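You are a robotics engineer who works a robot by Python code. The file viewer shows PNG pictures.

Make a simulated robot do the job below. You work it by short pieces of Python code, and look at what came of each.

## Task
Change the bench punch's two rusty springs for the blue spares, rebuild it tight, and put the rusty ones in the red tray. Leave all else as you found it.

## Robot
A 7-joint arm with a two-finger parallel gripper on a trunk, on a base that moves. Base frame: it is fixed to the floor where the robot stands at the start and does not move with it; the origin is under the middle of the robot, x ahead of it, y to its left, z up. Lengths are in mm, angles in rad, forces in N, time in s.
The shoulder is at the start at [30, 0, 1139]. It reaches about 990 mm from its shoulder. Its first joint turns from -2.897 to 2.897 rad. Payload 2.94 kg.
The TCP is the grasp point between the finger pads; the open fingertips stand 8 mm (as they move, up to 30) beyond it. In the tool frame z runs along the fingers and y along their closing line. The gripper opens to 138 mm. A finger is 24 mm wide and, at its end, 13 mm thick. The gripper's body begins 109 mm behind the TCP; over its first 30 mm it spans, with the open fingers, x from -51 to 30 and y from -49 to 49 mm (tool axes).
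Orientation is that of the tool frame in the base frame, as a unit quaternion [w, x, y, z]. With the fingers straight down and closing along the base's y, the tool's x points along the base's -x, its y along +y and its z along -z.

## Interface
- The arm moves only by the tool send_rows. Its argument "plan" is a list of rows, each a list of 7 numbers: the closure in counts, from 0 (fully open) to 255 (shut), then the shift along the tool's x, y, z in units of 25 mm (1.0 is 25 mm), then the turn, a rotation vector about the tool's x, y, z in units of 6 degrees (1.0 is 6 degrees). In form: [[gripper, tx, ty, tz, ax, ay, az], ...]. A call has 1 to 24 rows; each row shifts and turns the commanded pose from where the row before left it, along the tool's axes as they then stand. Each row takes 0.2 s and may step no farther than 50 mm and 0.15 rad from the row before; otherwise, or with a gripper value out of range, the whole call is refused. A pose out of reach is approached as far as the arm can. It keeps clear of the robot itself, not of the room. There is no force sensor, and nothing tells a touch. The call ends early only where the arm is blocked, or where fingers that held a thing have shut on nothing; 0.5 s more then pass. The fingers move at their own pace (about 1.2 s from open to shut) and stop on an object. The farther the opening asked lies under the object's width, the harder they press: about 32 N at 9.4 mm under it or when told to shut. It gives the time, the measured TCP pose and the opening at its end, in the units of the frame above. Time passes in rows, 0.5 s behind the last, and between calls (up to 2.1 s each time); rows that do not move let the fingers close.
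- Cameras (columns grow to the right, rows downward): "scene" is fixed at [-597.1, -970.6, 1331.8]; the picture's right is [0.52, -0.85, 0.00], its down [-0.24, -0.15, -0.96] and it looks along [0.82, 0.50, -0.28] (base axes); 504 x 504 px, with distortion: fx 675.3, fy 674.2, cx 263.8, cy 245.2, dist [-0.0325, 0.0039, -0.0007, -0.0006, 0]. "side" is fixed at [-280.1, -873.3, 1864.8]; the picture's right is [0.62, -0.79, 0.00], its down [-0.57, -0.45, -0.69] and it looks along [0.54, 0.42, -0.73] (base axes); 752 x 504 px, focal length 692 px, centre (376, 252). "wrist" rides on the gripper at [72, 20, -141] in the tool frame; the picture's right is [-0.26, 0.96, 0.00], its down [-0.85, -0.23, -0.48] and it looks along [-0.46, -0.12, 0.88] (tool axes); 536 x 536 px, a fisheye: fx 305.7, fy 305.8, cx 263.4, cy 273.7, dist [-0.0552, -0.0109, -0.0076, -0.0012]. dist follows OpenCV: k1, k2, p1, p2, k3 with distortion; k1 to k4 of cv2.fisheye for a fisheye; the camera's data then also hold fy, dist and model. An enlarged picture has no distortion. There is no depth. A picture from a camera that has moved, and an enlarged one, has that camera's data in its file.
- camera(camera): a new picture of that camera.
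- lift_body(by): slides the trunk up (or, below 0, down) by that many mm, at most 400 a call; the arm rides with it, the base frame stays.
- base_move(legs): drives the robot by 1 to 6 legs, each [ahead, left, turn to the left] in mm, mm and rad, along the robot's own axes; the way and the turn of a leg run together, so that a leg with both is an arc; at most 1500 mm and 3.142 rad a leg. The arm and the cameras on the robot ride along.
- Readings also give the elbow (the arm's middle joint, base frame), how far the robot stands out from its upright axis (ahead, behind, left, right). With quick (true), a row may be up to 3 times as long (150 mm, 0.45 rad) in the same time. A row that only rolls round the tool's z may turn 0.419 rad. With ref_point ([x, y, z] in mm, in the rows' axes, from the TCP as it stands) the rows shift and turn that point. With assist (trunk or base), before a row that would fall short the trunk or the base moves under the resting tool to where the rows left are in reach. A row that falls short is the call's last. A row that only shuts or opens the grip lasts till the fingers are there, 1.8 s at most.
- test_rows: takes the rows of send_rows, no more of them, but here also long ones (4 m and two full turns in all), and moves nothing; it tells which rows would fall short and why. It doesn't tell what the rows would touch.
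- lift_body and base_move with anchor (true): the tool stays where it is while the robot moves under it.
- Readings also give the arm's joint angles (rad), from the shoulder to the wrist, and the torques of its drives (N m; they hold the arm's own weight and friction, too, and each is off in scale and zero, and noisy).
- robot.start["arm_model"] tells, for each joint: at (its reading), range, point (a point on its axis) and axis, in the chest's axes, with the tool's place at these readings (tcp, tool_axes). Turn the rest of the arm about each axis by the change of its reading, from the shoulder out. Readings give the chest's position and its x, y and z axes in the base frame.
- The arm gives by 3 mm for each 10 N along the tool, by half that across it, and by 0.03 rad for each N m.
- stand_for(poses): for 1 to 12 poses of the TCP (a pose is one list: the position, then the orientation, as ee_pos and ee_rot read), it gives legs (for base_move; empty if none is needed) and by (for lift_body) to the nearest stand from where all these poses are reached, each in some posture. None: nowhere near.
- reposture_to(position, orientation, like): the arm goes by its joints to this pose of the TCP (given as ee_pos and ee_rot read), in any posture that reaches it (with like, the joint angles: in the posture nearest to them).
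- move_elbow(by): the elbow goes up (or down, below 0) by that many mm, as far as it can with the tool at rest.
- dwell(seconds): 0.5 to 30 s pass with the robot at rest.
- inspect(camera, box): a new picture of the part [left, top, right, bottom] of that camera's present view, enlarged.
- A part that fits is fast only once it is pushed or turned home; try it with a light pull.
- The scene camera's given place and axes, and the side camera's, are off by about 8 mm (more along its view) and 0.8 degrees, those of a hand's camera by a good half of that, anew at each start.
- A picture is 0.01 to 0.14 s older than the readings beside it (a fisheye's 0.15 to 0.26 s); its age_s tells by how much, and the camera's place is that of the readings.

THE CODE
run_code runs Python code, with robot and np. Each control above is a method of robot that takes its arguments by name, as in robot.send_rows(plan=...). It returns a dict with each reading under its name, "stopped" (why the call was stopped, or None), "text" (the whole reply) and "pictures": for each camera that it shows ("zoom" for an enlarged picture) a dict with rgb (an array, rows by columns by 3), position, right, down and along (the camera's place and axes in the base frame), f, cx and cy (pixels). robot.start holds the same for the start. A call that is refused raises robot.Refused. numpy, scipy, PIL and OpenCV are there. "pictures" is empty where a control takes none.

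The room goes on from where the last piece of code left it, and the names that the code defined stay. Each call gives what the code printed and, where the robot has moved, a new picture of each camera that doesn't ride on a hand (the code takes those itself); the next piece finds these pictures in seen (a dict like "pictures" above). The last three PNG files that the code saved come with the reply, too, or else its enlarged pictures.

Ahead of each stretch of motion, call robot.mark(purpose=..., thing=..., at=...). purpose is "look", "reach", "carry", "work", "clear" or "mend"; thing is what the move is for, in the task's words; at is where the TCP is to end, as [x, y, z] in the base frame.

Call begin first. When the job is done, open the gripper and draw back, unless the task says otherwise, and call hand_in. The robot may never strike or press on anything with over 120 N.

Request:
begin()

```text
The code runs in /workdir/runs/start0.
clock: 0.0
ee_pos: [46.0, -351.0, 1189.7]
ee_rot: [0.0, -0.001, 1.0, 0.0]
gripper_width: 137.9
joint angles: [1.613, -0.091, 0.079, 1.871, 0.007, 1.361, -1.534]
joint torques: [-0.44, -7.84, 1.53, -7.74, 0.01, 0.01, -0.12]
elbow: [34.6, -1.6, 1500.0]
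trunk travel left (down, up): [-359.0, 95.0]
robot x, y, heading: [-2.6, 0.2, -0.001]
stands out: [283.0, 283.0, 283.0, 444.0]
chest position: [-0.0, 0.6, 1139.0]
chest axes: [[1.0, 0.0, 0.0], [0.0, 1.0, 0.0], [0.0, 0.0, 1.0]]
at 0 s; pictures: scene, side
```

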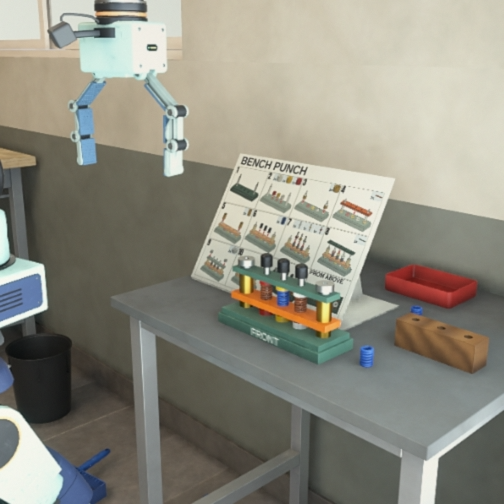

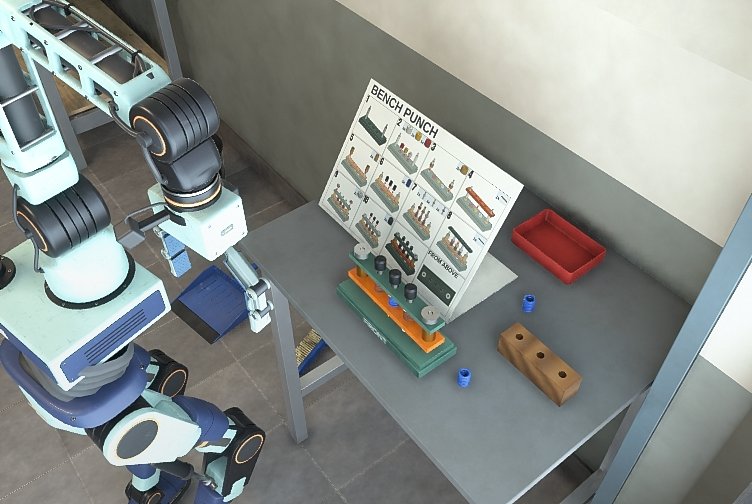

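```python
from PIL import Image
import cv2
print(robot.start.keys())
print(robot.start["arm_model"])
def save(p,name):
    Image.fromarray(p['rgb']).save(name)
r=robot.inspect(camera="scene",box=[185,145,405,325]); print(r['text']); p=r['pictures']['zoom']; print({k:v for k,v in p.items() if k!='rgb'},p['rgb'].shape); save(p,'a.png')
r=robot.inspect(camera="side",box=[310,70,530,330]); save(r['pictures']['zoom'],'b.png')
r=robot.inspect(camera="scene",box=[210,235,370,375]); save(r['pictures']['zoom'],'c.png')
```

```text
dict_keys(['stopped', 'text', 'clock', 'ee_pos', 'ee_rot', 'gripper_width', 'joint angles', 'joint torques', 'elbow', 'trunk travel left (down, up)', 'robot x, y, heading', 'stands out', 'chest position', 'chest axes', 'pictures', 'arm_model'])
{'at': [1.61199, -0.09006, 0.07889, 1.87082, 0.00733, 1.36083, -1.53484], 'range': [[-2.86234, 2.86234], [-1.46608, 2.05949], [-2.56563, 2.56563], [0.03491, 2.56563], [-2.86234, 2.86234], [-2.00713, 2.00713], [-3.00197, 3.00197]], 'point': [[30.0, 0.0, -140.0], [30.0, 0.0, 0.0], [30.4, 9.7, 107.6], [32.6, -1.7, 361.6], [37.1, -118.3, 371.7], [45.4, -350.9, 322.0], [45.4, -350.9, 252.0]], 'axis': [[0.0, 0.0, -1.0], [0.9992, -0.0412, 0.0], [0.0037, 0.0899, 0.9959], [0.9993, 0.0374, -0.0071], [0.0351, -0.9774, -0.2086], [0.9994, 0.0359, 0.0], [0.0, 0.0001, -1.0]], 'slides': [False, False, False, False, False, False, False], 'tcp': [45.4, -350.8, 50.0], 'tool_axes': [[-1.0, 0.0001, 0.0], [0.0001, 1.0, 0.0001], [0.0, 0.0001, -1.0]]}
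2.29 times; it has an f, cx and cy of its own
{'position': array([-597.1, -970.6, 1331.8]), 'right': array([ 0.5193, -0.8546,  0.    ]), 'down': array([-0.2392, -0.1454, -0.96  ]), 'along': array([ 0.8204,  0.4985, -0.2799]), 'f': 1544.0, 'cx': 180.2, 'cy': 275.3, 'age_s': 0.063} (504, 504, 3)
at 0 s; pictures: a.png, b.png, c.png
```

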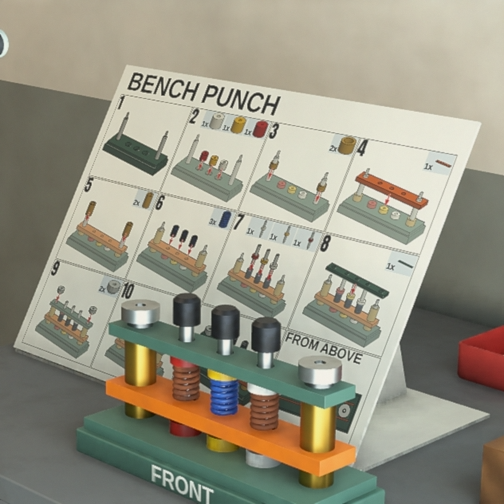

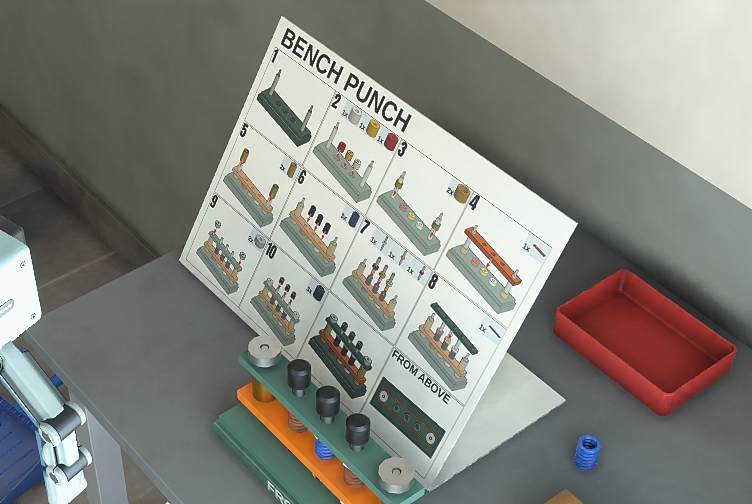

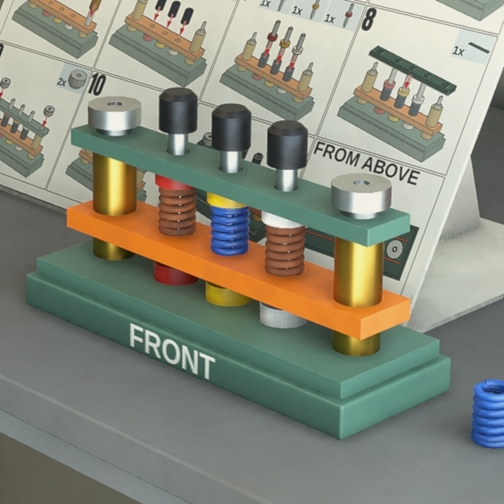

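```python
def zoom(cam,box,name=None,scale=1):
    r=robot.inspect(camera=cam,box=box); p=r['pictures']['zoom']
    if name:
        im=Image.fromarray(p['rgb'])
        if scale!=1: im=im.resize((int(im.width*scale),int(im.height*scale)),Image.LANCZOS)
        im.save(name)
    return p
def mont(ps,name,cols=2,scale=1):
    ims=[p['rgb'] if isinstance(p,dict) else p for p in ps]
    h=max(i.shape[0] for i in ims); w=max(i.shape[1] for i in ims)
    rows=(len(ims)+cols-1)//cols
    M=np.zeros((rows*h,cols*w,3),np.uint8)
    for k,i in enumerate(ims):
        M[k//cols*h:k//cols*h+i.shape[0],k%cols*w:k%cols*w+i.shape[1]]=i
    im=Image.fromarray(M)
    if scale!=1: im=im.resize((int(im.width*scale),int(im.height*scale)),Image.LANCZOS)
    im.save(name)
mont([zoom('scene',b) for b in ([222,165,278,221],[255,170,311,226],[288,176,344,232],[328,183,384,239])],'a.png')
mont([zoom('scene',b) for b in ([205,198,261,254],[240,203,296,259],[272,213,328,269],[312,225,368,281])],'b.png')
mont([zoom('side',b) for b in ([315,175,385,245],[375,220,445,290],[405,245,475,315],[390,180,490,280])],'c.png')
```

```text
at 0 s; pictures: a.png, b.png, c.png
```

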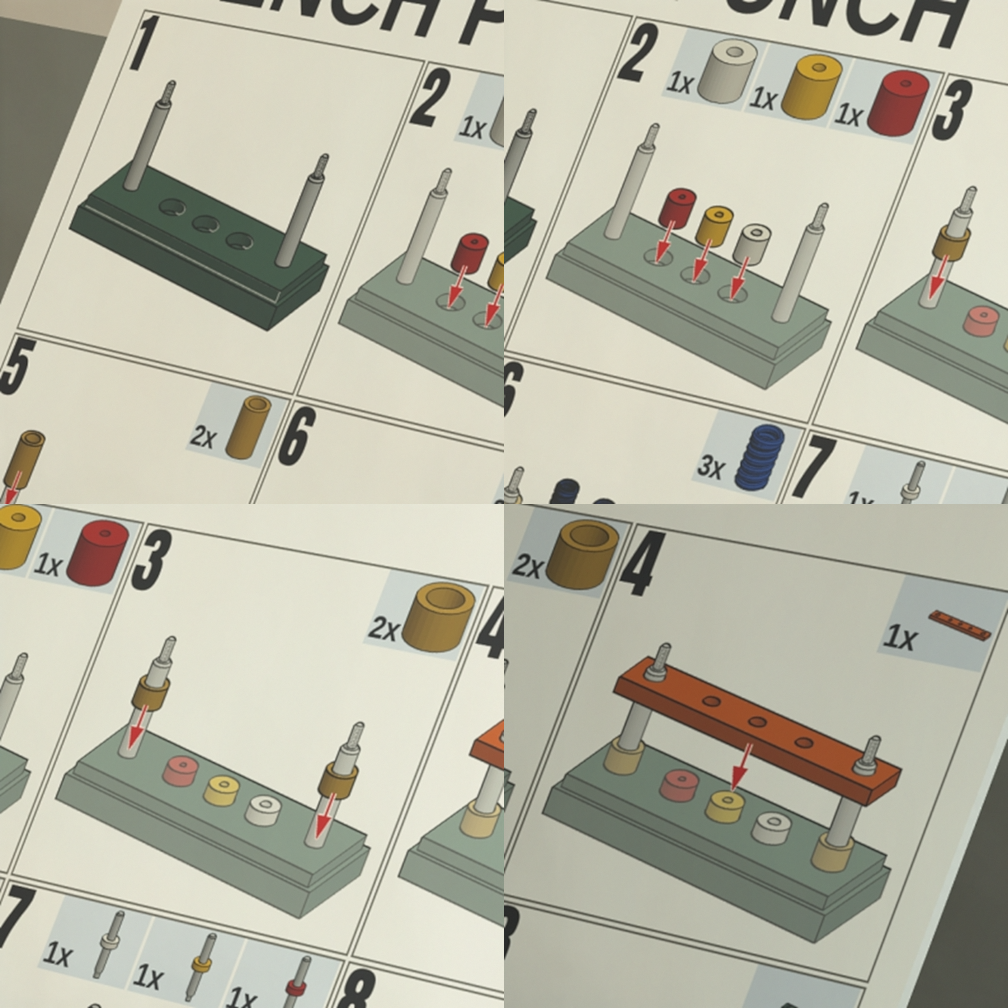

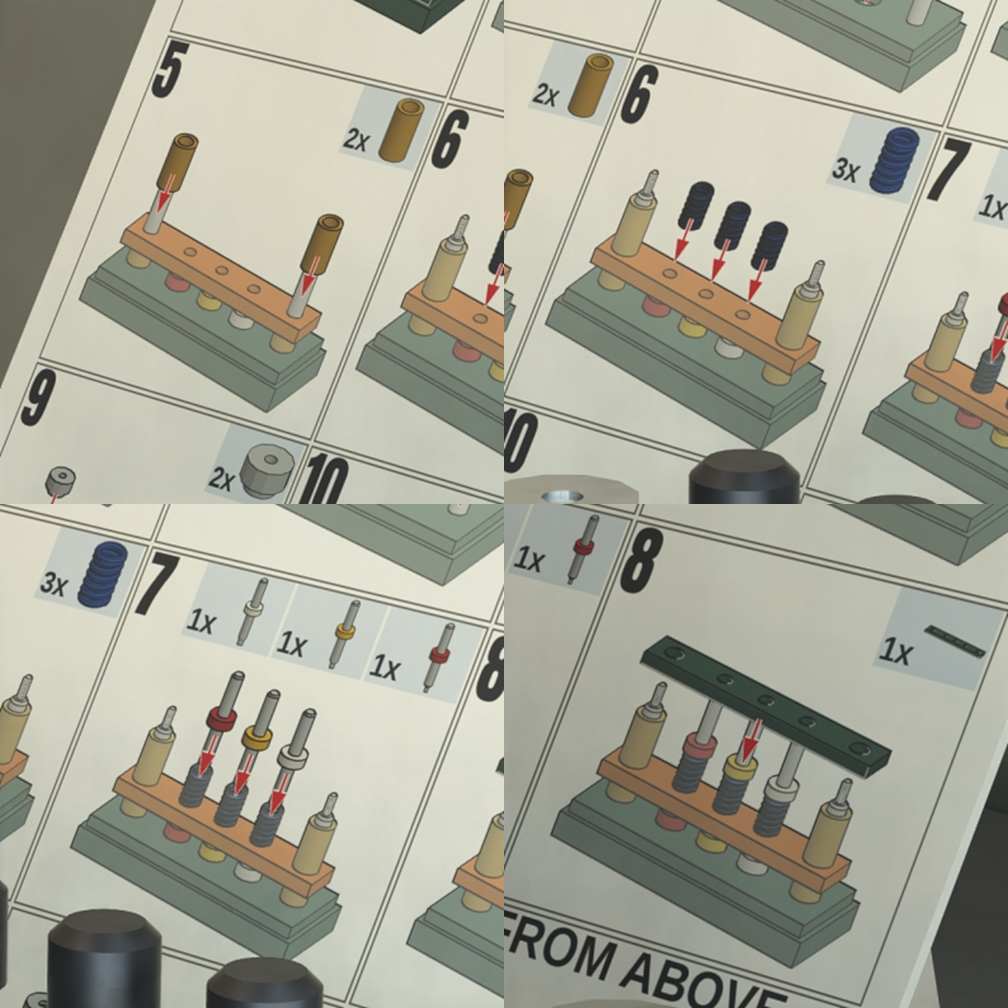

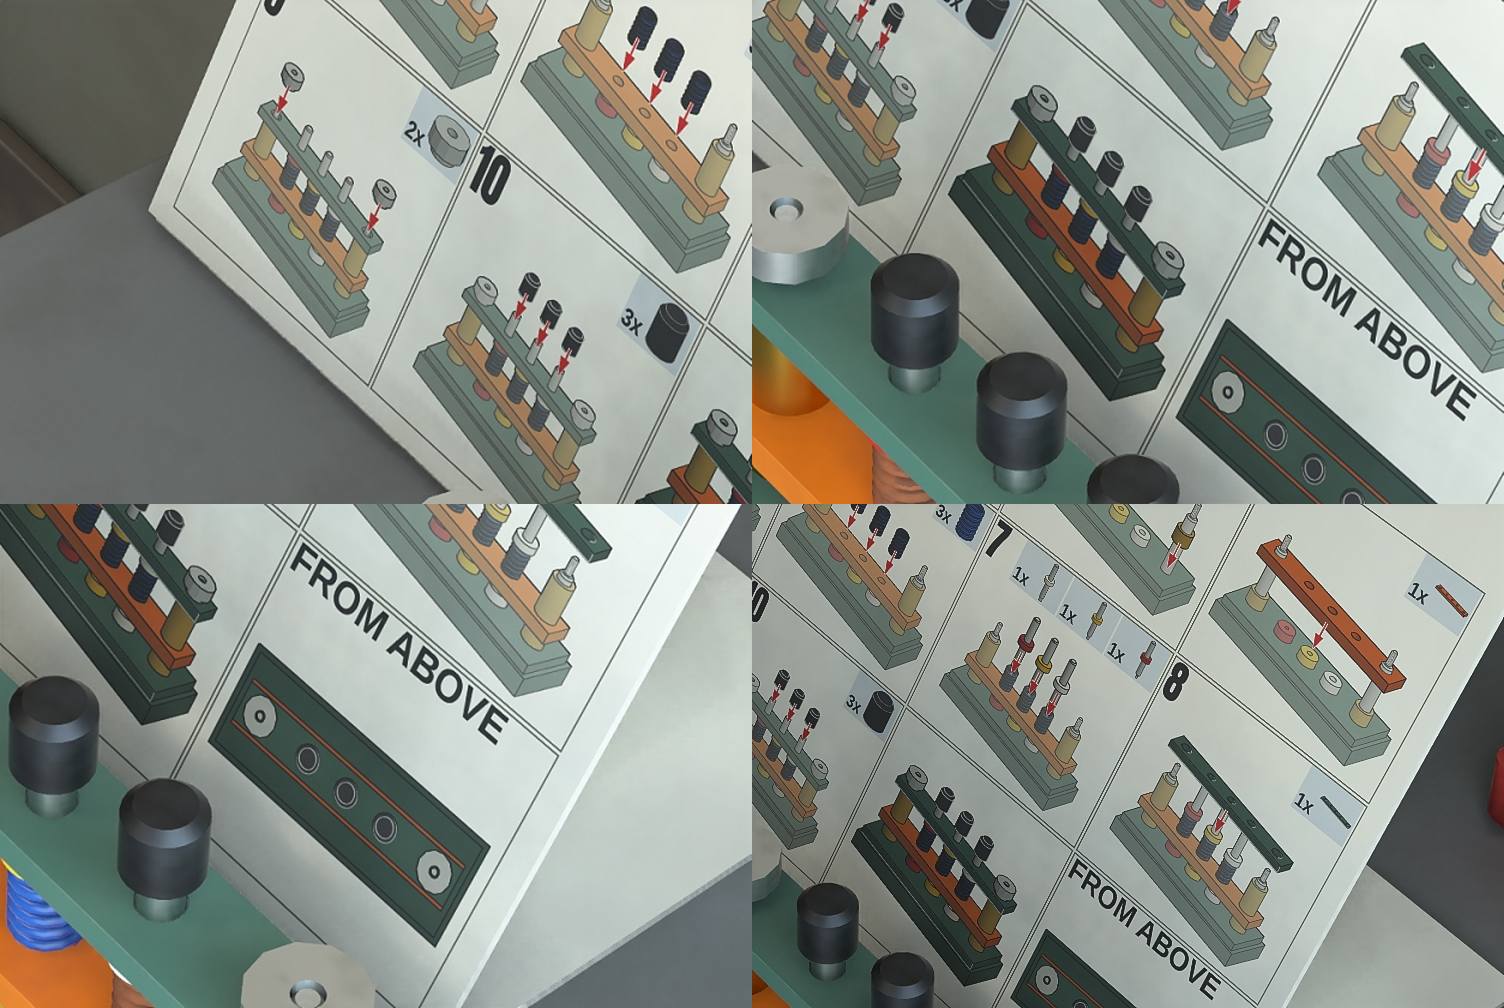

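```python
Z={}
Z['s1']=zoom('scene',[225,245,305,325]); Z['s2']=zoom('scene',[275,258,355,338])
Z['s3']=zoom('scene',[350,295,430,375]); Z['s4']=zoom('scene',[380,260,500,380])
mont([Z['s1'],Z['s2'],Z['s3'],Z['s4']],'a.png',scale=1.5)
Z['d1']=zoom('side',[325,235,415,295]); Z['d2']=zoom('side',[375,275,465,335])
Z['d3']=zoom('side',[430,340,520,400]); Z['d4']=zoom('side',[450,285,630,405])
mont([Z['d1'],Z['d2'],Z['d3'],Z['d4']],'b.png')
r=robot.camera(camera='wrist'); save(r['pictures']['wrist'],'c.png'); print({k:v for k,v in r['pictures']['wrist'].items() if k!='rgb'})
```

```text
{'position': array([ -27.4, -330.7, 1329.8]), 'right': array([ 2.629e-01,  9.648e-01, -2.000e-04]), 'down': array([ 0.8486, -0.2311,  0.476 ]), 'along': array([ 0.4592, -0.1252, -0.8794]), 'f': 305.7, 'cx': 263.4, 'cy': 273.7, 'fy': 305.8, 'dist': array([-0.0552, -0.0109, -0.0076, -0.0012]), 'model': 'fisheye', 'age_s': 0.208}
at 0 s; pictures: a.png, b.png, c.png
```

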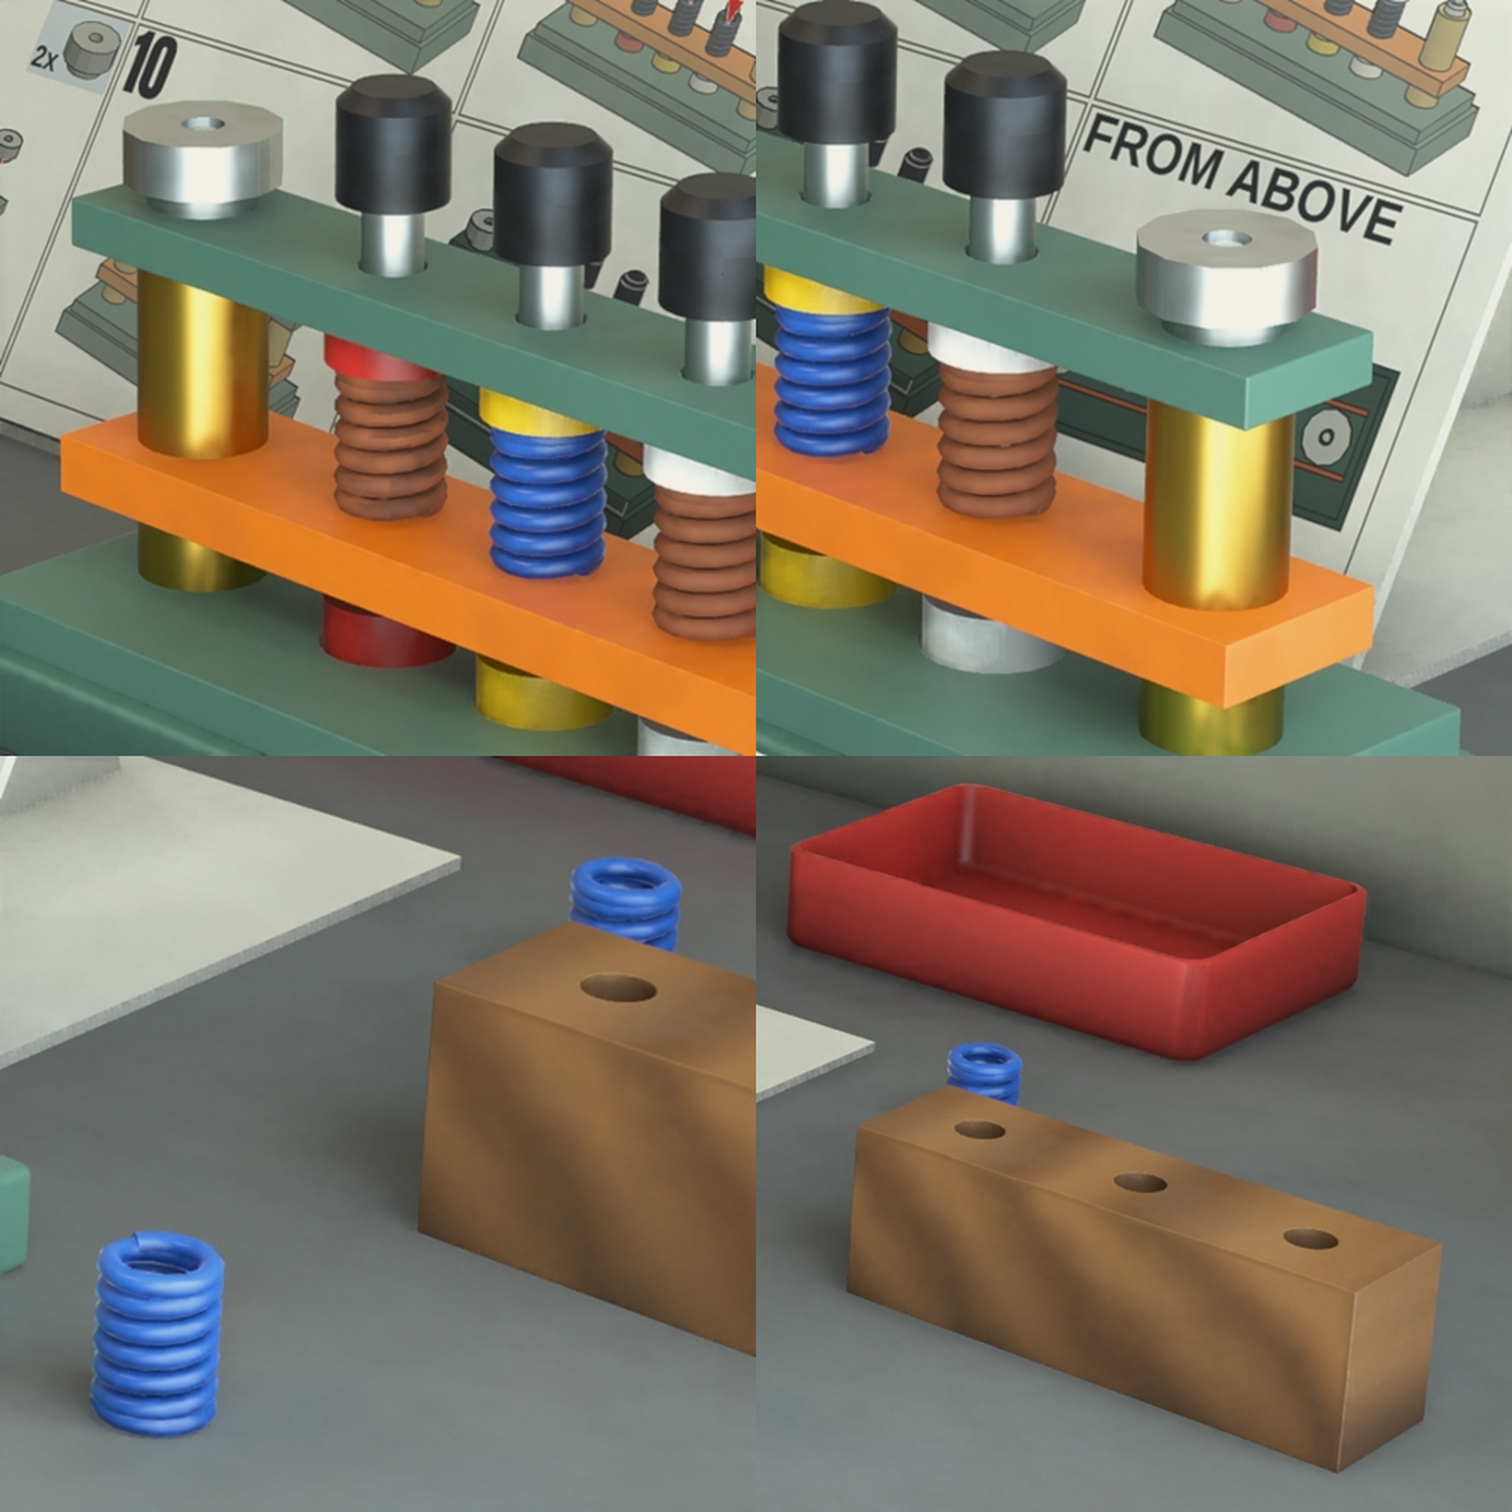

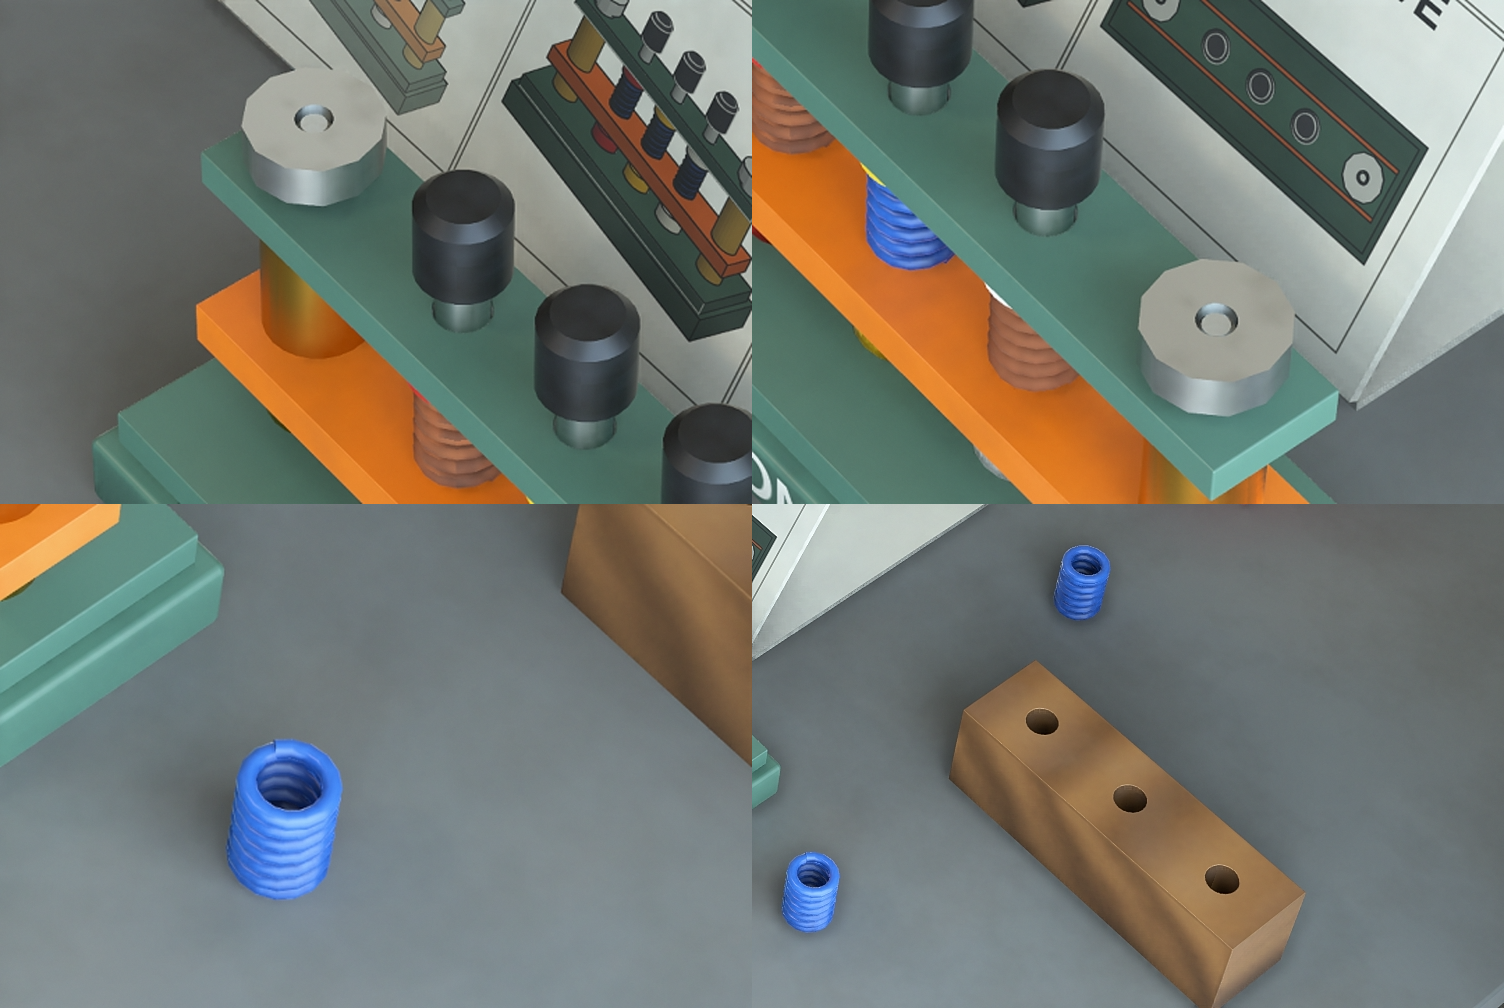

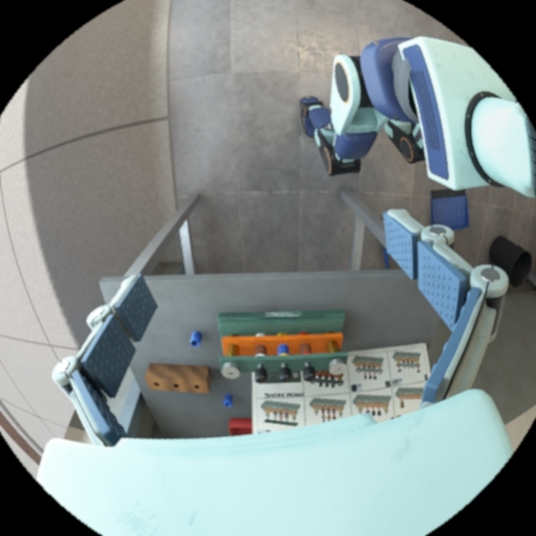

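```python
from scipy.spatial.transform import Rotation as Rot
from scipy.optimize import least_squares
np.set_printoptions(precision=2,suppress=True,linewidth=150)
def ray(p,u,v):
    d=np.array(p['right'])*(u-p['cx'])/p['f']+np.array(p['down'])*(v-p['cy'])/p.get('fy',p['f'])+np.array(p['along'])
    return np.array(p['position'],float),d/np.linalg.norm(d)
def tri(*obs):
    A=np.zeros((3,3));b=np.zeros(3);rs=[]
    for p,u,v in obs:
        o,d=ray(p,u,v);M=np.eye(3)-np.outer(d,d);A+=M;b+=M@o;rs.append((o,M))
    X=np.linalg.solve(A,b)
    return X,[round(float(np.linalg.norm(M@(X-o))),1) for o,M in rs]
def onz(p,u,v,z):
    o,d=ray(p,u,v);return o+d*(z-o[2])/d[2]
def proj(p,X):
    d=np.array(X,float)-p['position'];z=d@p['along']
    return np.stack([p['cx']+p['f']*(d@p['right'])/z,p['cy']+p.get('fy',p['f'])*(d@p['down'])/z],-1)
print('nutL',tri((Z['s1'],203/1.5,124/1.5),(Z['d1'],314,118)))
print('nutR',tri((Z['s2'],(1226-756)/1.5,239/1.5),(Z['d2'],1216-752,319)))
print('capR',tri((Z['s1'],394/1.5,86/1.5),(Z['d1'],464,196)))
print('capY',tri((Z['s1'],554/1.5,135/1.5),(Z['d1'],587,312)))
print('capW',tri((Z['s2'],(1005-756)/1.5,64/1.5),(Z['d2'],1051-752,99)))
print('sp1',tri((Z['s3'],161/1.5,(1258-756)/1.5),(Z['d3'],289,781-504)))
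print('sp2',tri((Z['s3'],626/1.5,(877-756)/1.5),(Z['d4'],1086-752,564-504)))
for a,b in (((980,1129),(1042,721)),((1140,1182),(1130,798)),((1310,1239),(1222,879))):
    print('hole',tri((Z['s4'],(a[0]-756)/1.5,(a[1]-756)/1.5),(Z['d4'],b[0]-752,b[1]-504)))
print('blockbottom',tri((Z['s4'],(847-756)/1.5,(1291-756)/1.5),(Z['d4'],949-752,778-504)))
Z['w1']=zoom('wrist',[210,280,360,430]);Z['w2']=zoom('wrist',[135,315,255,435])
for k in('w1','w2'):print({k:v for k,v in Z[k].items() if k!='rgb'})
mont([Z['w1'],Z['w2']],'a.png',scale=1.5)
```

```text
nutL (array([ 374.64, -335.87,  970.31]), [6.7, 6.7])
nutR (array([ 332.75, -513.26,  967.43]), [6.9, 6.9])
capR (array([ 363.02, -385.35,  988.75]), [6.7, 6.7])
capY (array([ 353.65, -424.44,  988.16]), [6.9, 6.9])
capW (array([ 344.25, -463.74,  987.58]), [6.8, 6.8])
sp1 (array([ 326.32, -594.08,  874.31]), [6.7, 6.7])
sp2 (array([ 536.49, -601.68,  874.05]), [8.0, 8.0])
hole (array([ 435.26, -634.36,  893.76]), [7.6, 7.6])
hole (array([ 424.34, -681.57,  892.82]), [7.6, 7.6])
hole (array([ 413.27, -728.94,  891.74]), [7.6, 7.6])
blockbottom (array([ 420.21, -605.57,  845.15]), [7.2, 7.2])
{'position': array([ -27.4, -330.7, 1329.8]), 'right': array([ 0.26,  0.96, -0.  ]), 'down': array([ 0.85, -0.23,  0.48]), 'along': array([ 0.46, -0.13, -0.88]), 'f': 923.8, 'cx': 187.6, 'cy': -19.1, 'age_s': 0.208}
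{'position': array([ -27.4, -330.7, 1329.8]), 'right': array([ 0.26,  0.96, -0.  ]), 'down': array([ 0.85, -0.23,  0.48]), 'along': array([ 0.46, -0.13, -0.88]), 'f': 1037.6, 'cx': 551.8, 'cy': -141.1, 'age_s': 0.208}
at 0 s; pictures: a.png
```

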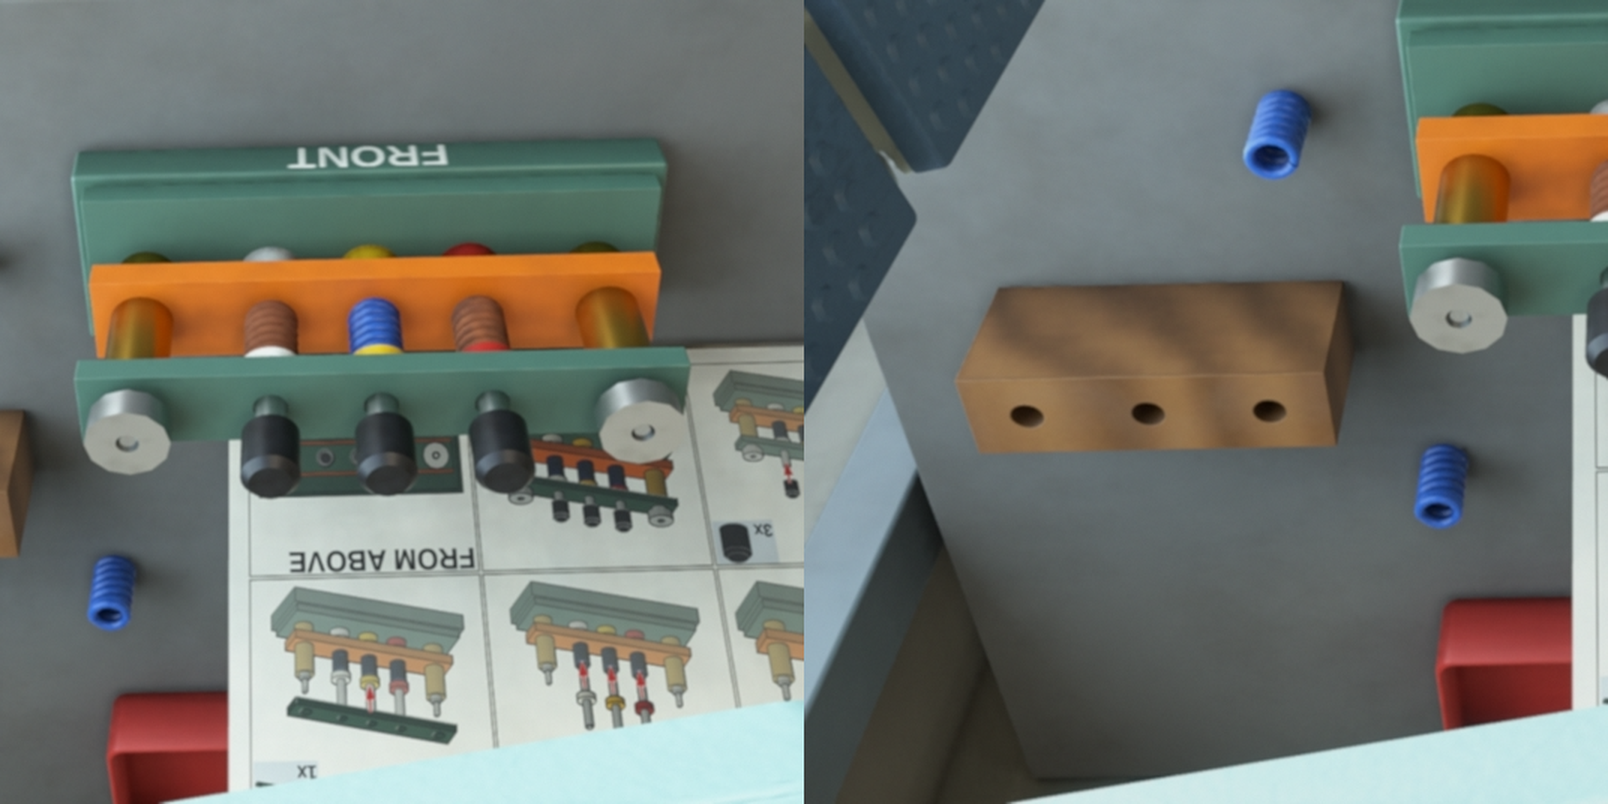

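```python
Z['sA']=zoom('scene',[100,140,504,504]); Z['dA']=zoom('side',[220,60,752,504])
save(Z['sA'],'a.png'); 
mont([Z['sA']],'a.png',cols=1,scale=2); mont([Z['dA']],'b.png',cols=1,scale=2)
Z['sg']=zoom('scene',[30,0,220,190]); Z['dg']=zoom('side',[100,170,300,340])
mont([Z['sg'],Z['dg']],'c.png',scale=1.3)
```

```text
at 0 s; pictures: a.png, b.png, c.png
```

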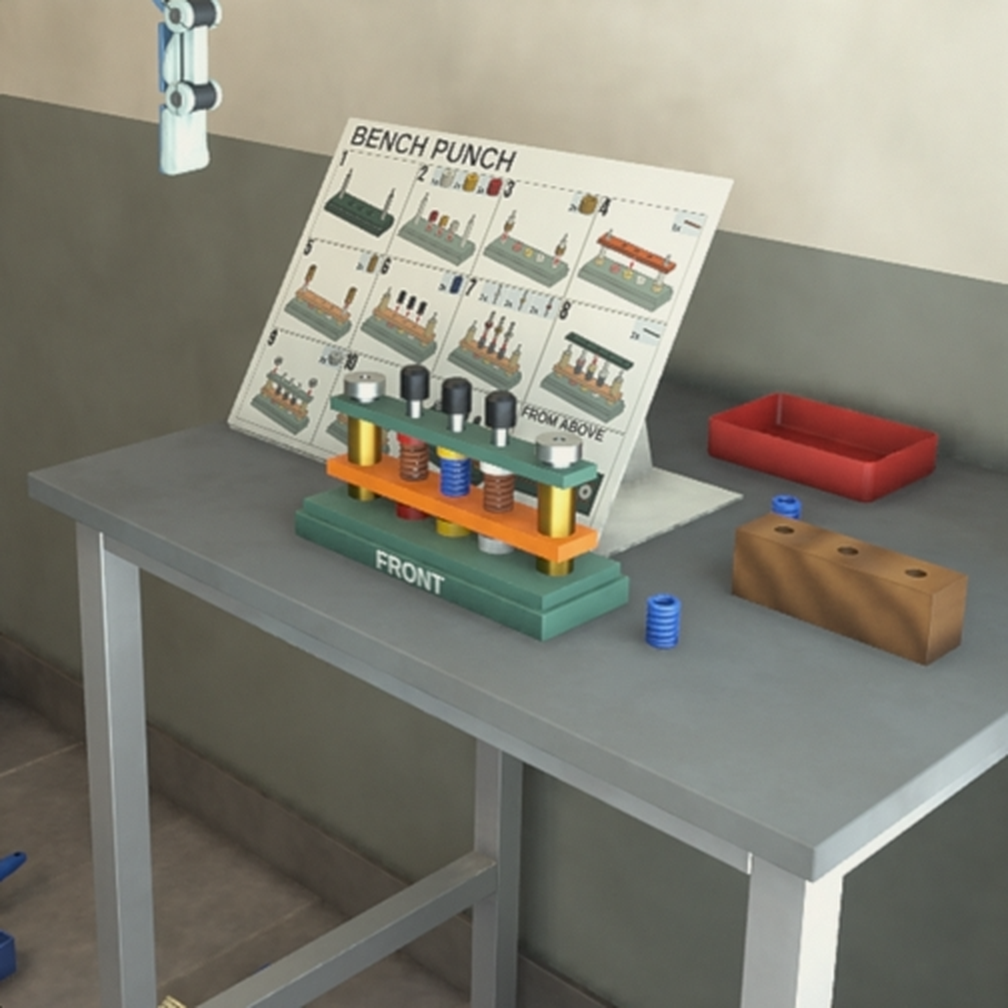

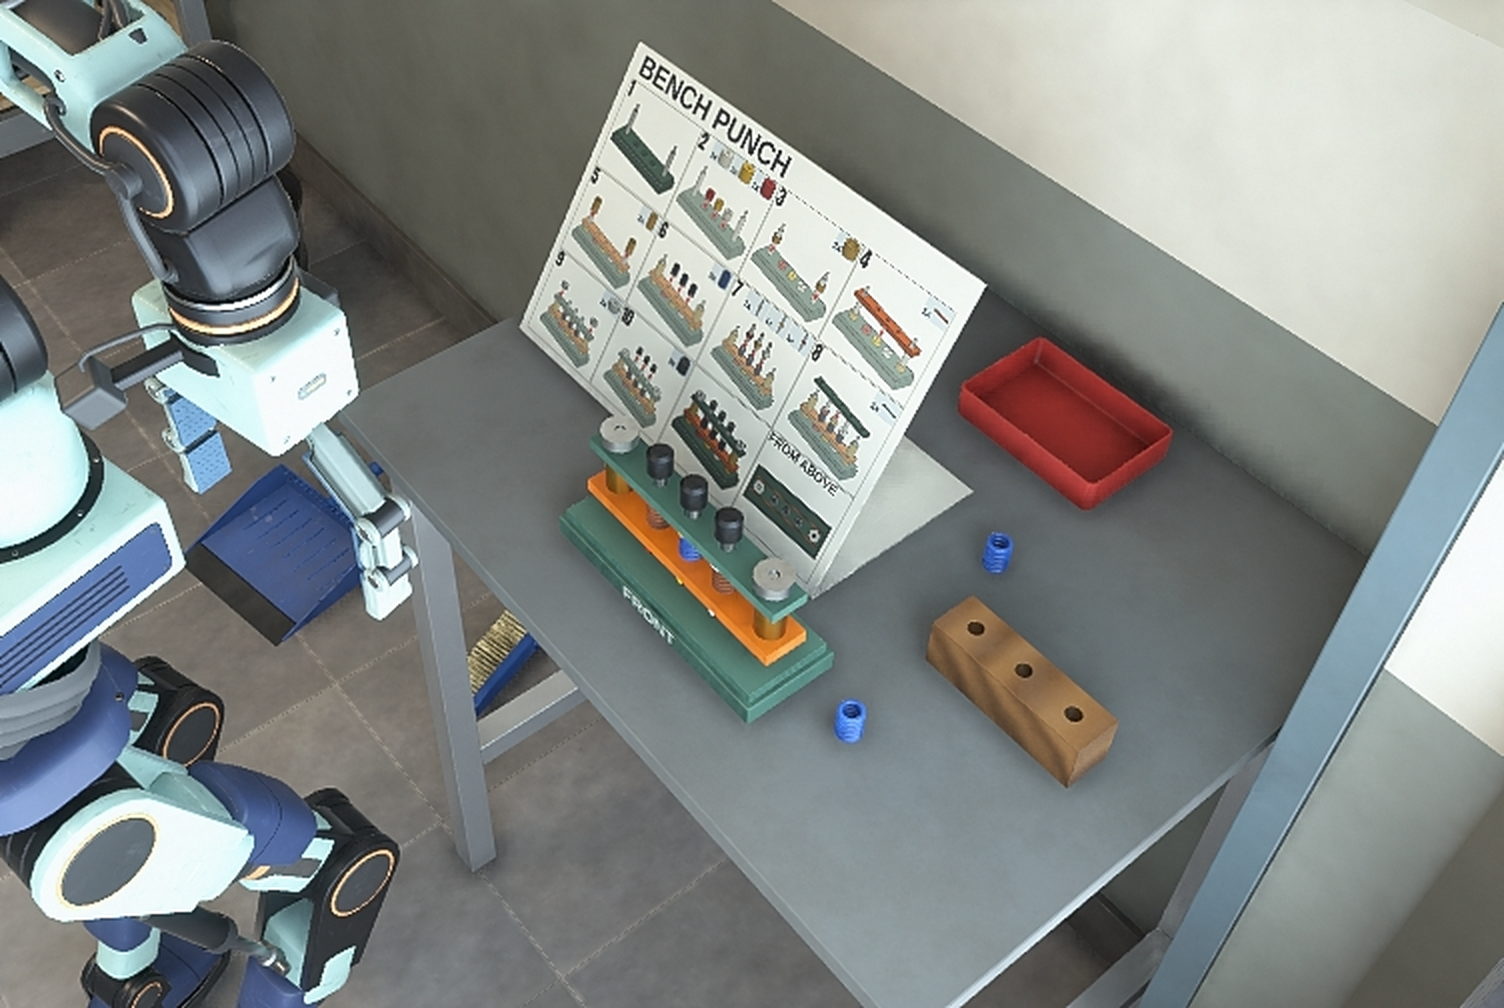

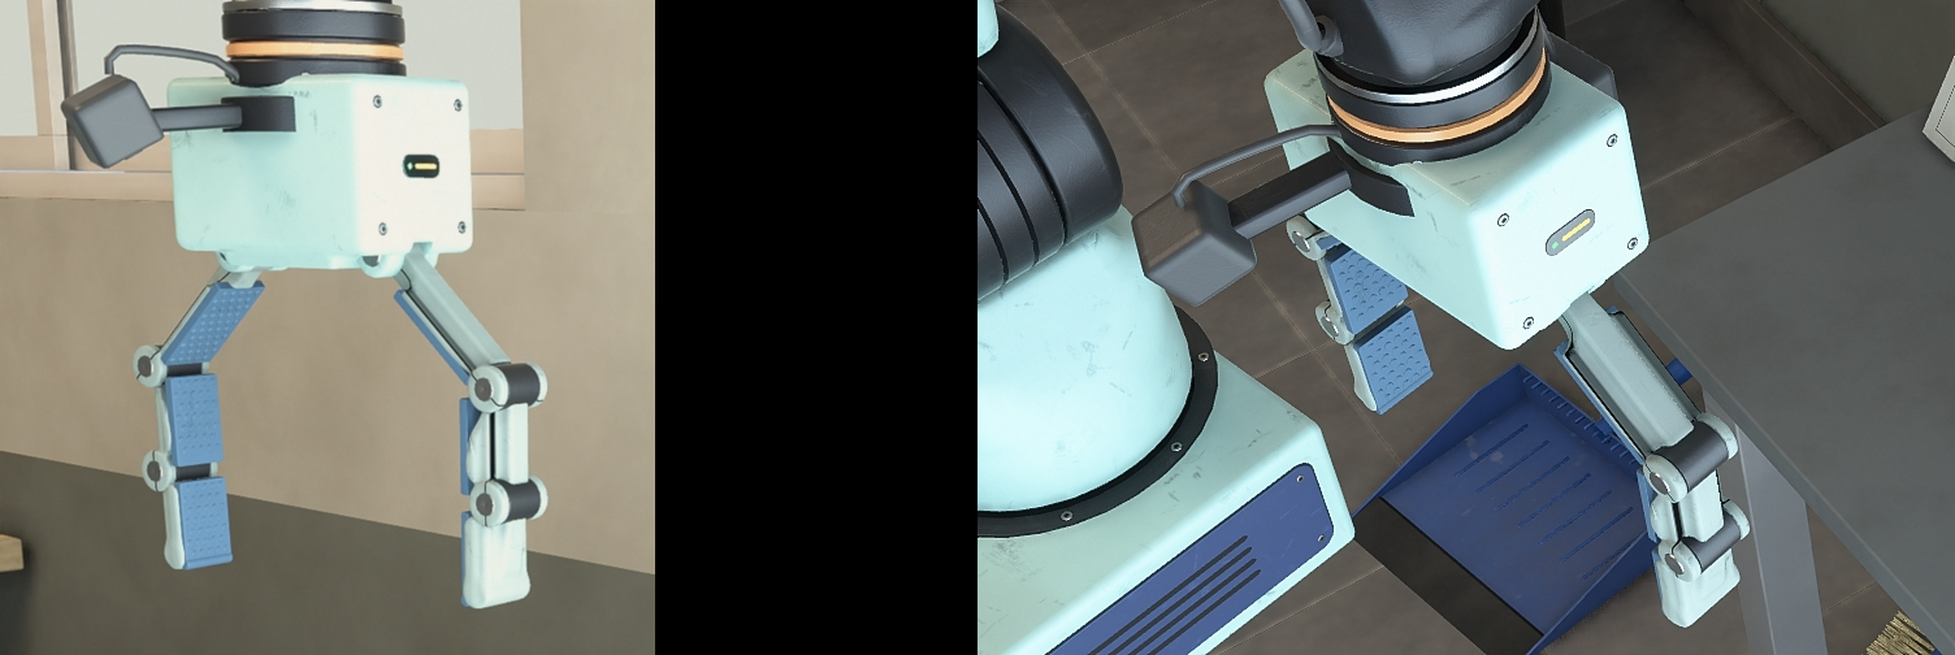

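```python
def q2R(q): return Rot.from_quat([q[1],q[2],q[3],q[0]]).as_matrix()
def R2q(R):
    q=Rot.from_matrix(R).as_quat(); return [q[3],q[0],q[1],q[2]]
r=robot.camera(camera='wrist'); print(r.keys(), r['text'])
STATE=dict(robot.start)
print(STATE['ee_pos'],STATE['ee_rot'])
for k,p in Z.items():
    p['cam']={'s':'scene','d':'side','w':'wrist'}[k[0]]; p['tp']=np.array(STATE['ee_pos'],float); p['tR']=q2R(STATE['ee_rot']); p['pid']=0
PID=[0]
def zoom(cam,box,name=None,scale=1):
    r=robot.inspect(camera=cam,box=[float(b) for b in box]); p=r['pictures']['zoom']
    p['cam']=cam; p['tp']=np.array(STATE['ee_pos'],float); p['tR']=q2R(STATE['ee_rot']); p['pid']=PID[0]
    if name: Z[name]=p
    return p
with np.printoptions(precision=5):
    p=Z['w1'];print(p['right'],p['down'],p['along']); print(p['tR'].T@(p['position']-p['tp']), p['tR'].T@np.array([p['right'],p['down'],p['along']]).T)
for n,a,b in [('sheetTL',(349,118),(639,42)),('sheetTR',(733,179),(986,285)),('sheetBL',(228,424),(520,327)),('foot',(742,495),(973,491)),
              ('trayFar',(778,394),(1040,338)),('trayL',(709,419),(961,385)),('trayR',(937,433),(1171,429)),('trayN',(870,462),(1092,484)),
              ('baseFR',(543,641),(749,724)),('tableFL',(28,474),(335,402))]:
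    print(n,tri((Z['sA'],a[0]/2,a[1]/2),(Z['dA'],b[0]/2,b[1]/2)))
print(onz(Z['sA'],813/2,850/2,838), onz(Z['dA'],1280/2,725/2,843), onz(Z['dA'],1365/2,555/2,843))
```

```text
dict_keys(['stopped', 'text', 'taken', 'pictures']) taken
[46.0, -351.0, 1189.7] [0.0, -0.001, 1.0, 0.0]
[ 0.2629  0.9648 -0.0002] [ 0.8486 -0.2311  0.476 ] [ 0.4592 -0.1252 -0.8794]
[  73.35925   20.44676 -140.1    ] [[-0.26483 -0.84814 -0.45895]
 [ 0.96427 -0.2328  -0.12612]
 [ 0.0002  -0.476    0.8794 ]]
sheetTL (array([ 638.9 , -148.53, 1111.53]), [8.9, 8.9])
sheetTR (array([ 550.92, -540.29, 1107.85]), [9.1, 9.1])
sheetBL (array([ 502.11, -110.48,  857.09]), [7.2, 7.2])
foot (array([ 593.53, -547.77,  848.55]), [7.9, 7.9])
trayFar (array([ 768.53, -512.65,  878.37]), [9.4, 9.4])
trayL (array([ 670.09, -487.12,  879.25]), [9.2, 9.2])
trayR (array([ 736.94, -658.24,  877.76]), [10.4, 10.4])
trayN (array([ 635.3 , -633.59,  879.65]), [9.3, 9.3])
baseFR (array([ 284.29, -530.92,  847.65]), [5.6, 5.6])
tableFL (array([327.62, -41.05, 852.94]), [6.2, 6.2])
[ 160.26 -756.54  838.  ] [ 534.05 -842.03  843.  ] [ 736.23 -830.9   843.  ]
at 0 s; pictures: none, as the robot has not moved
```

```python
R0=np.diag([-1.,1,-1])
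def Rz(a): return Rot.from_euler('z',a).as_matrix()
def toolR(yaw): return Rz(yaw)@R0
def yaw_of(R): return np.arctan2(-R[0,1],R[1,1])
BO=np.array([353.7,-424.4,0]); BA=np.radians(-13.2)
def B(u,v,z): return BO+Rz(BA)@np.array([u,v,z],float)
def toB(X): return (np.array(X,float)-BO)@Rz(BA)
Y0=BA-np.pi/2
CMD={'p':np.array(STATE['ee_pos'],float),'R':q2R(STATE['ee_rot']),'g':0,'yaw':yaw_of(q2R(STATE['ee_rot']))}
LOG=[]
def rows_from(poses):
    p,R=CMD['p'].copy(),CMD['R'].copy();rows=[]
    for (pp,RR,g) in poses:
        t=R.T@(pp-p)/25; a=np.degrees(Rot.from_matrix(R.T@RR).as_rotvec())/6
        rows.append([float(g)]+[float(x) for x in t]+[float(x) for x in a]); p,R=pp,RR
    return rows
def status(r=None):
    r=r or STATE; R=q2R(r['ee_rot'])
    print('t',r['clock'],'B',toB(r['ee_pos']),'err',(np.array(r['ee_pos'])-CMD['p'])@Rz(BA),'yaw-Y0 %.2f'%np.degrees((yaw_of(R)-Y0+np.pi)%(2*np.pi)-np.pi),'tilt',np.degrees(R[:,2]@Rz(BA))[:2],'w',r['gripper_width'],'g',CMD['g'],'stop',r['stopped'])
    print('   q',r['joint angles'],'tau',r['joint torques'],'chest',r['chest position'])
def send(poses,verbose=True,**kw):
    rows=rows_from(poses)
    r=robot.send_rows(plan=rows,**kw)
    CMD['p'],CMD['R'],CMD['g']=poses[-1][0].copy(),poses[-1][1].copy(),poses[-1][2]
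    STATE.update(r); PID[0]+=1; LOG.append((dict(CMD),{k:v for k,v in r.items() if k!='pictures'}))
    if verbose: status(r)
    if r['stopped']: print(r['text'])
    return r
def curve(pts,rad):
    pts=[np.array(p,float) for p in pts]; out=[pts[0]]
    if np.isscalar(rad): rad=[rad]*len(pts)
    for i in range(1,len(pts)-1):
        a,b,c=pts[i-1],pts[i],pts[i+1]; la,lc=np.linalg.norm(b-a),np.linalg.norm(c-b)
        ra=min(rad[i-1],la*(1 if i==1 else .5)); rc=min(rad[i-1],lc*(1 if i==len(pts)-2 else .5))
        s,e=b+(a-b)/la*ra,b+(c-b)/lc*rc
        for t in np.linspace(0,1,15): out.append((1-t)**2*s+2*t*(1-t)*b+t*t*e)
    out.append(pts[-1]); out=np.array(out)
    s=np.r_[0,np.cumsum(np.linalg.norm(np.diff(out,axis=0),axis=1))]
    return out,s
def plan(pts,yaw=None,g=None,rad=30,vmax=45,acc=14,v0=3,v1=2,yr=(0,1),gr=(0,1)):
    out,s=curve([CMD['p']]+list(pts),rad); L=s[-1]
    y0=CMD['yaw']; y1=y0 if yaw is None else yaw; g0=CMD['g']; g1=g0 if g is None else g
    ss=np.linspace(0,L,600); P=np.stack([np.interp(ss,s,out[:,k]) for k in range(3)],1); ds=L/599
    v=np.full(600,float(vmax))
    if abs(y1-y0)>1e-6:
        m=(ss>=yr[0]*L-1e-6)&(ss<=yr[1]*L+1e-6); v[m]=np.minimum(v[m],0.14*(yr[1]-yr[0])*L/abs(y1-y0))
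    w=max(1,int(6/ds)) 
    if 2*w<598:
        T=np.diff(P,axis=0);T/=np.linalg.norm(T,axis=1)[:,None]+1e-12
        k=np.linalg.norm(T[2*w:]-T[:-2*w],axis=1)/(2*w*ds); v[w:w+len(k)]=np.minimum(v[w:w+len(k)],np.sqrt(1.5*acc/(k+1e-6)))
    v[0]=min(v[0],v0);v[-1]=min(v[-1],v1)
    for i in range(1,600): v[i]=min(v[i],np.sqrt(v[i-1]**2+2*acc*ds))
    for i in range(598,-1,-1): v[i]=min(v[i],np.sqrt(v[i+1]**2+2*acc*0.7*ds))
    t=np.r_[0,np.cumsum(ds/((v[1:]+v[:-1])/2))]; n=int(np.ceil(t[-1])); poses=[]
    for tt in np.linspace(0,t[-1],n+1)[1:]:
        si=np.interp(tt,t,ss); f=si/L
        fy=np.clip((f-yr[0])/(yr[1]-yr[0]),0,1); fg=np.clip((f-gr[0])/(gr[1]-gr[0]),0,1)
        poses.append((np.array([np.interp(si,s,out[:,k]) for k in range(3)]),toolR(y0+(y1-y0)*fy),g1 if fg>0 else g0))
    return poses,y1
def go(pts,**kw):
    poses,y1=plan(pts,**kw)
    for i in range(0,len(poses),24):
        r=send(poses[i:i+24])
        if r['stopped']: raise RuntimeError('stopped')
    CMD['yaw']=y1
    return r
def mark(purpose,thing,at): robot.mark(purpose=purpose,thing=thing,at=[round(float(x),1) for x in at])
ps=[list(B(*x))+R2q(toolR(Y0)) for x in [(0,0,1080),(0,90,980),(0,-90,980),(-55,245,875),(-60,-300,875),(127,-234,960),(218,-131,880),(370,-70,900),(370,-70,1000),(20,165,875)]]
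print(robot.stand_for(poses=[[float(x) for x in p] for p in ps])['text'])
poses,_=plan([B(-40,-40,1130),B(0,-40,1085)],yaw=Y0,g=170,rad=50)
print(len(poses)); print(robot.test_rows(plan=rows_from(poses))['text'])
```

```text
legs: [[75.0, -375.0, 0.0]]
by: 0.0
15
every row is in reach
at 0 s; pictures: scene, side
```

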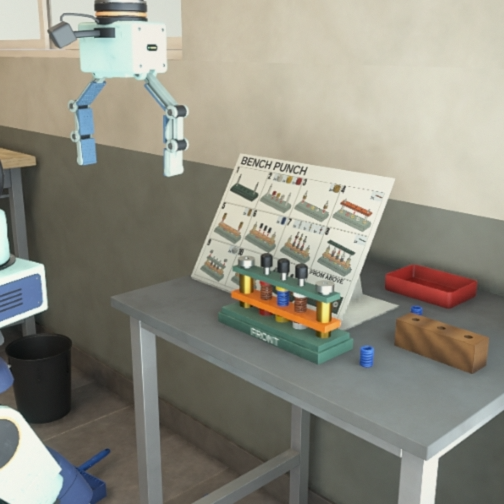

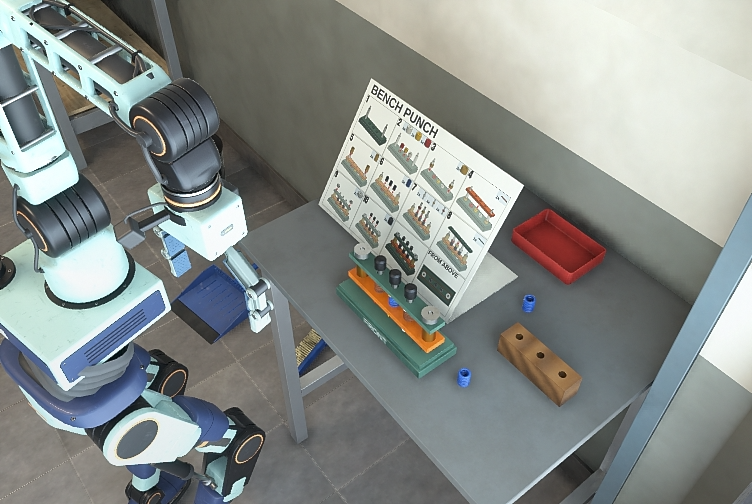

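```python
mont([zoom('wrist',[150,10,450,310],'wf'),zoom('wrist',[280,20,500,240])],'a.png',scale=1.4)
mont([zoom('side',[0,200,450,504],'df'),zoom('scene',[0,200,300,504],'sf')],'b.png',scale=1.3)
AM=robot.start['arm_model']
def fk(q):
    R=np.eye(3);t=np.zeros(3);pts=[]
    for i in range(7):
        a=np.array(AM['axis'][i]);a/=np.linalg.norm(a);p=np.array(AM['point'][i])
        pts.append(R@p+t)
        Ri=Rot.from_rotvec(a*(q[i]-AM['at'][i])).as_matrix()
        t=R@(p-Ri@p)+t;R=R@Ri
    return R@np.array(AM['tcp'])+t,R@np.array(AM['tool_axes']).T,pts
for q4 in (0.035,0.2,0.4,0.6,0.8,1,1.5,2,2.56):
    q=list(AM['at']);q[3]=q4;print(q4,np.linalg.norm(fk(q)[2][5]-np.array(AM['point'][1])))
for x in [(218,-131,880),(127,-234,960),(350,-50,890),(350,-50,950)]:
    print(x,B(*x),robot.stand_for(poses=[[float(v) for v in list(B(*x))+R2q(toolR(Y0))]])['text'])
```

```text
0.035 711.0843790160966
0.2 713.2790493600517
0.4 709.4366394193336
0.6 698.5071840633454
0.8 680.5999545456042
1 655.8939946973146
1.5 566.1664582034424
2 441.2556358806028
2.56 269.2724019966703
(218, -131, 880) [ 536.03 -601.72  880.  ] legs: [[75.0, -225.0, 0.0]]
by: 0.0
(127, -234, 960) [ 423.91 -681.22  960.  ] legs: [[75.0, -225.0, 0.0]]
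by: 0.0
(350, -50, 890) [ 683.04 -553.    890.  ] legs: [[225.0, -375.0, 0.0]]
by: -300.0
(350, -50, 950) [ 683.04 -553.    950.  ] legs: [[300.0, -375.0, 0.0]]
by: -300.0
at 0 s; pictures: scene, side, a.png, b.png
```

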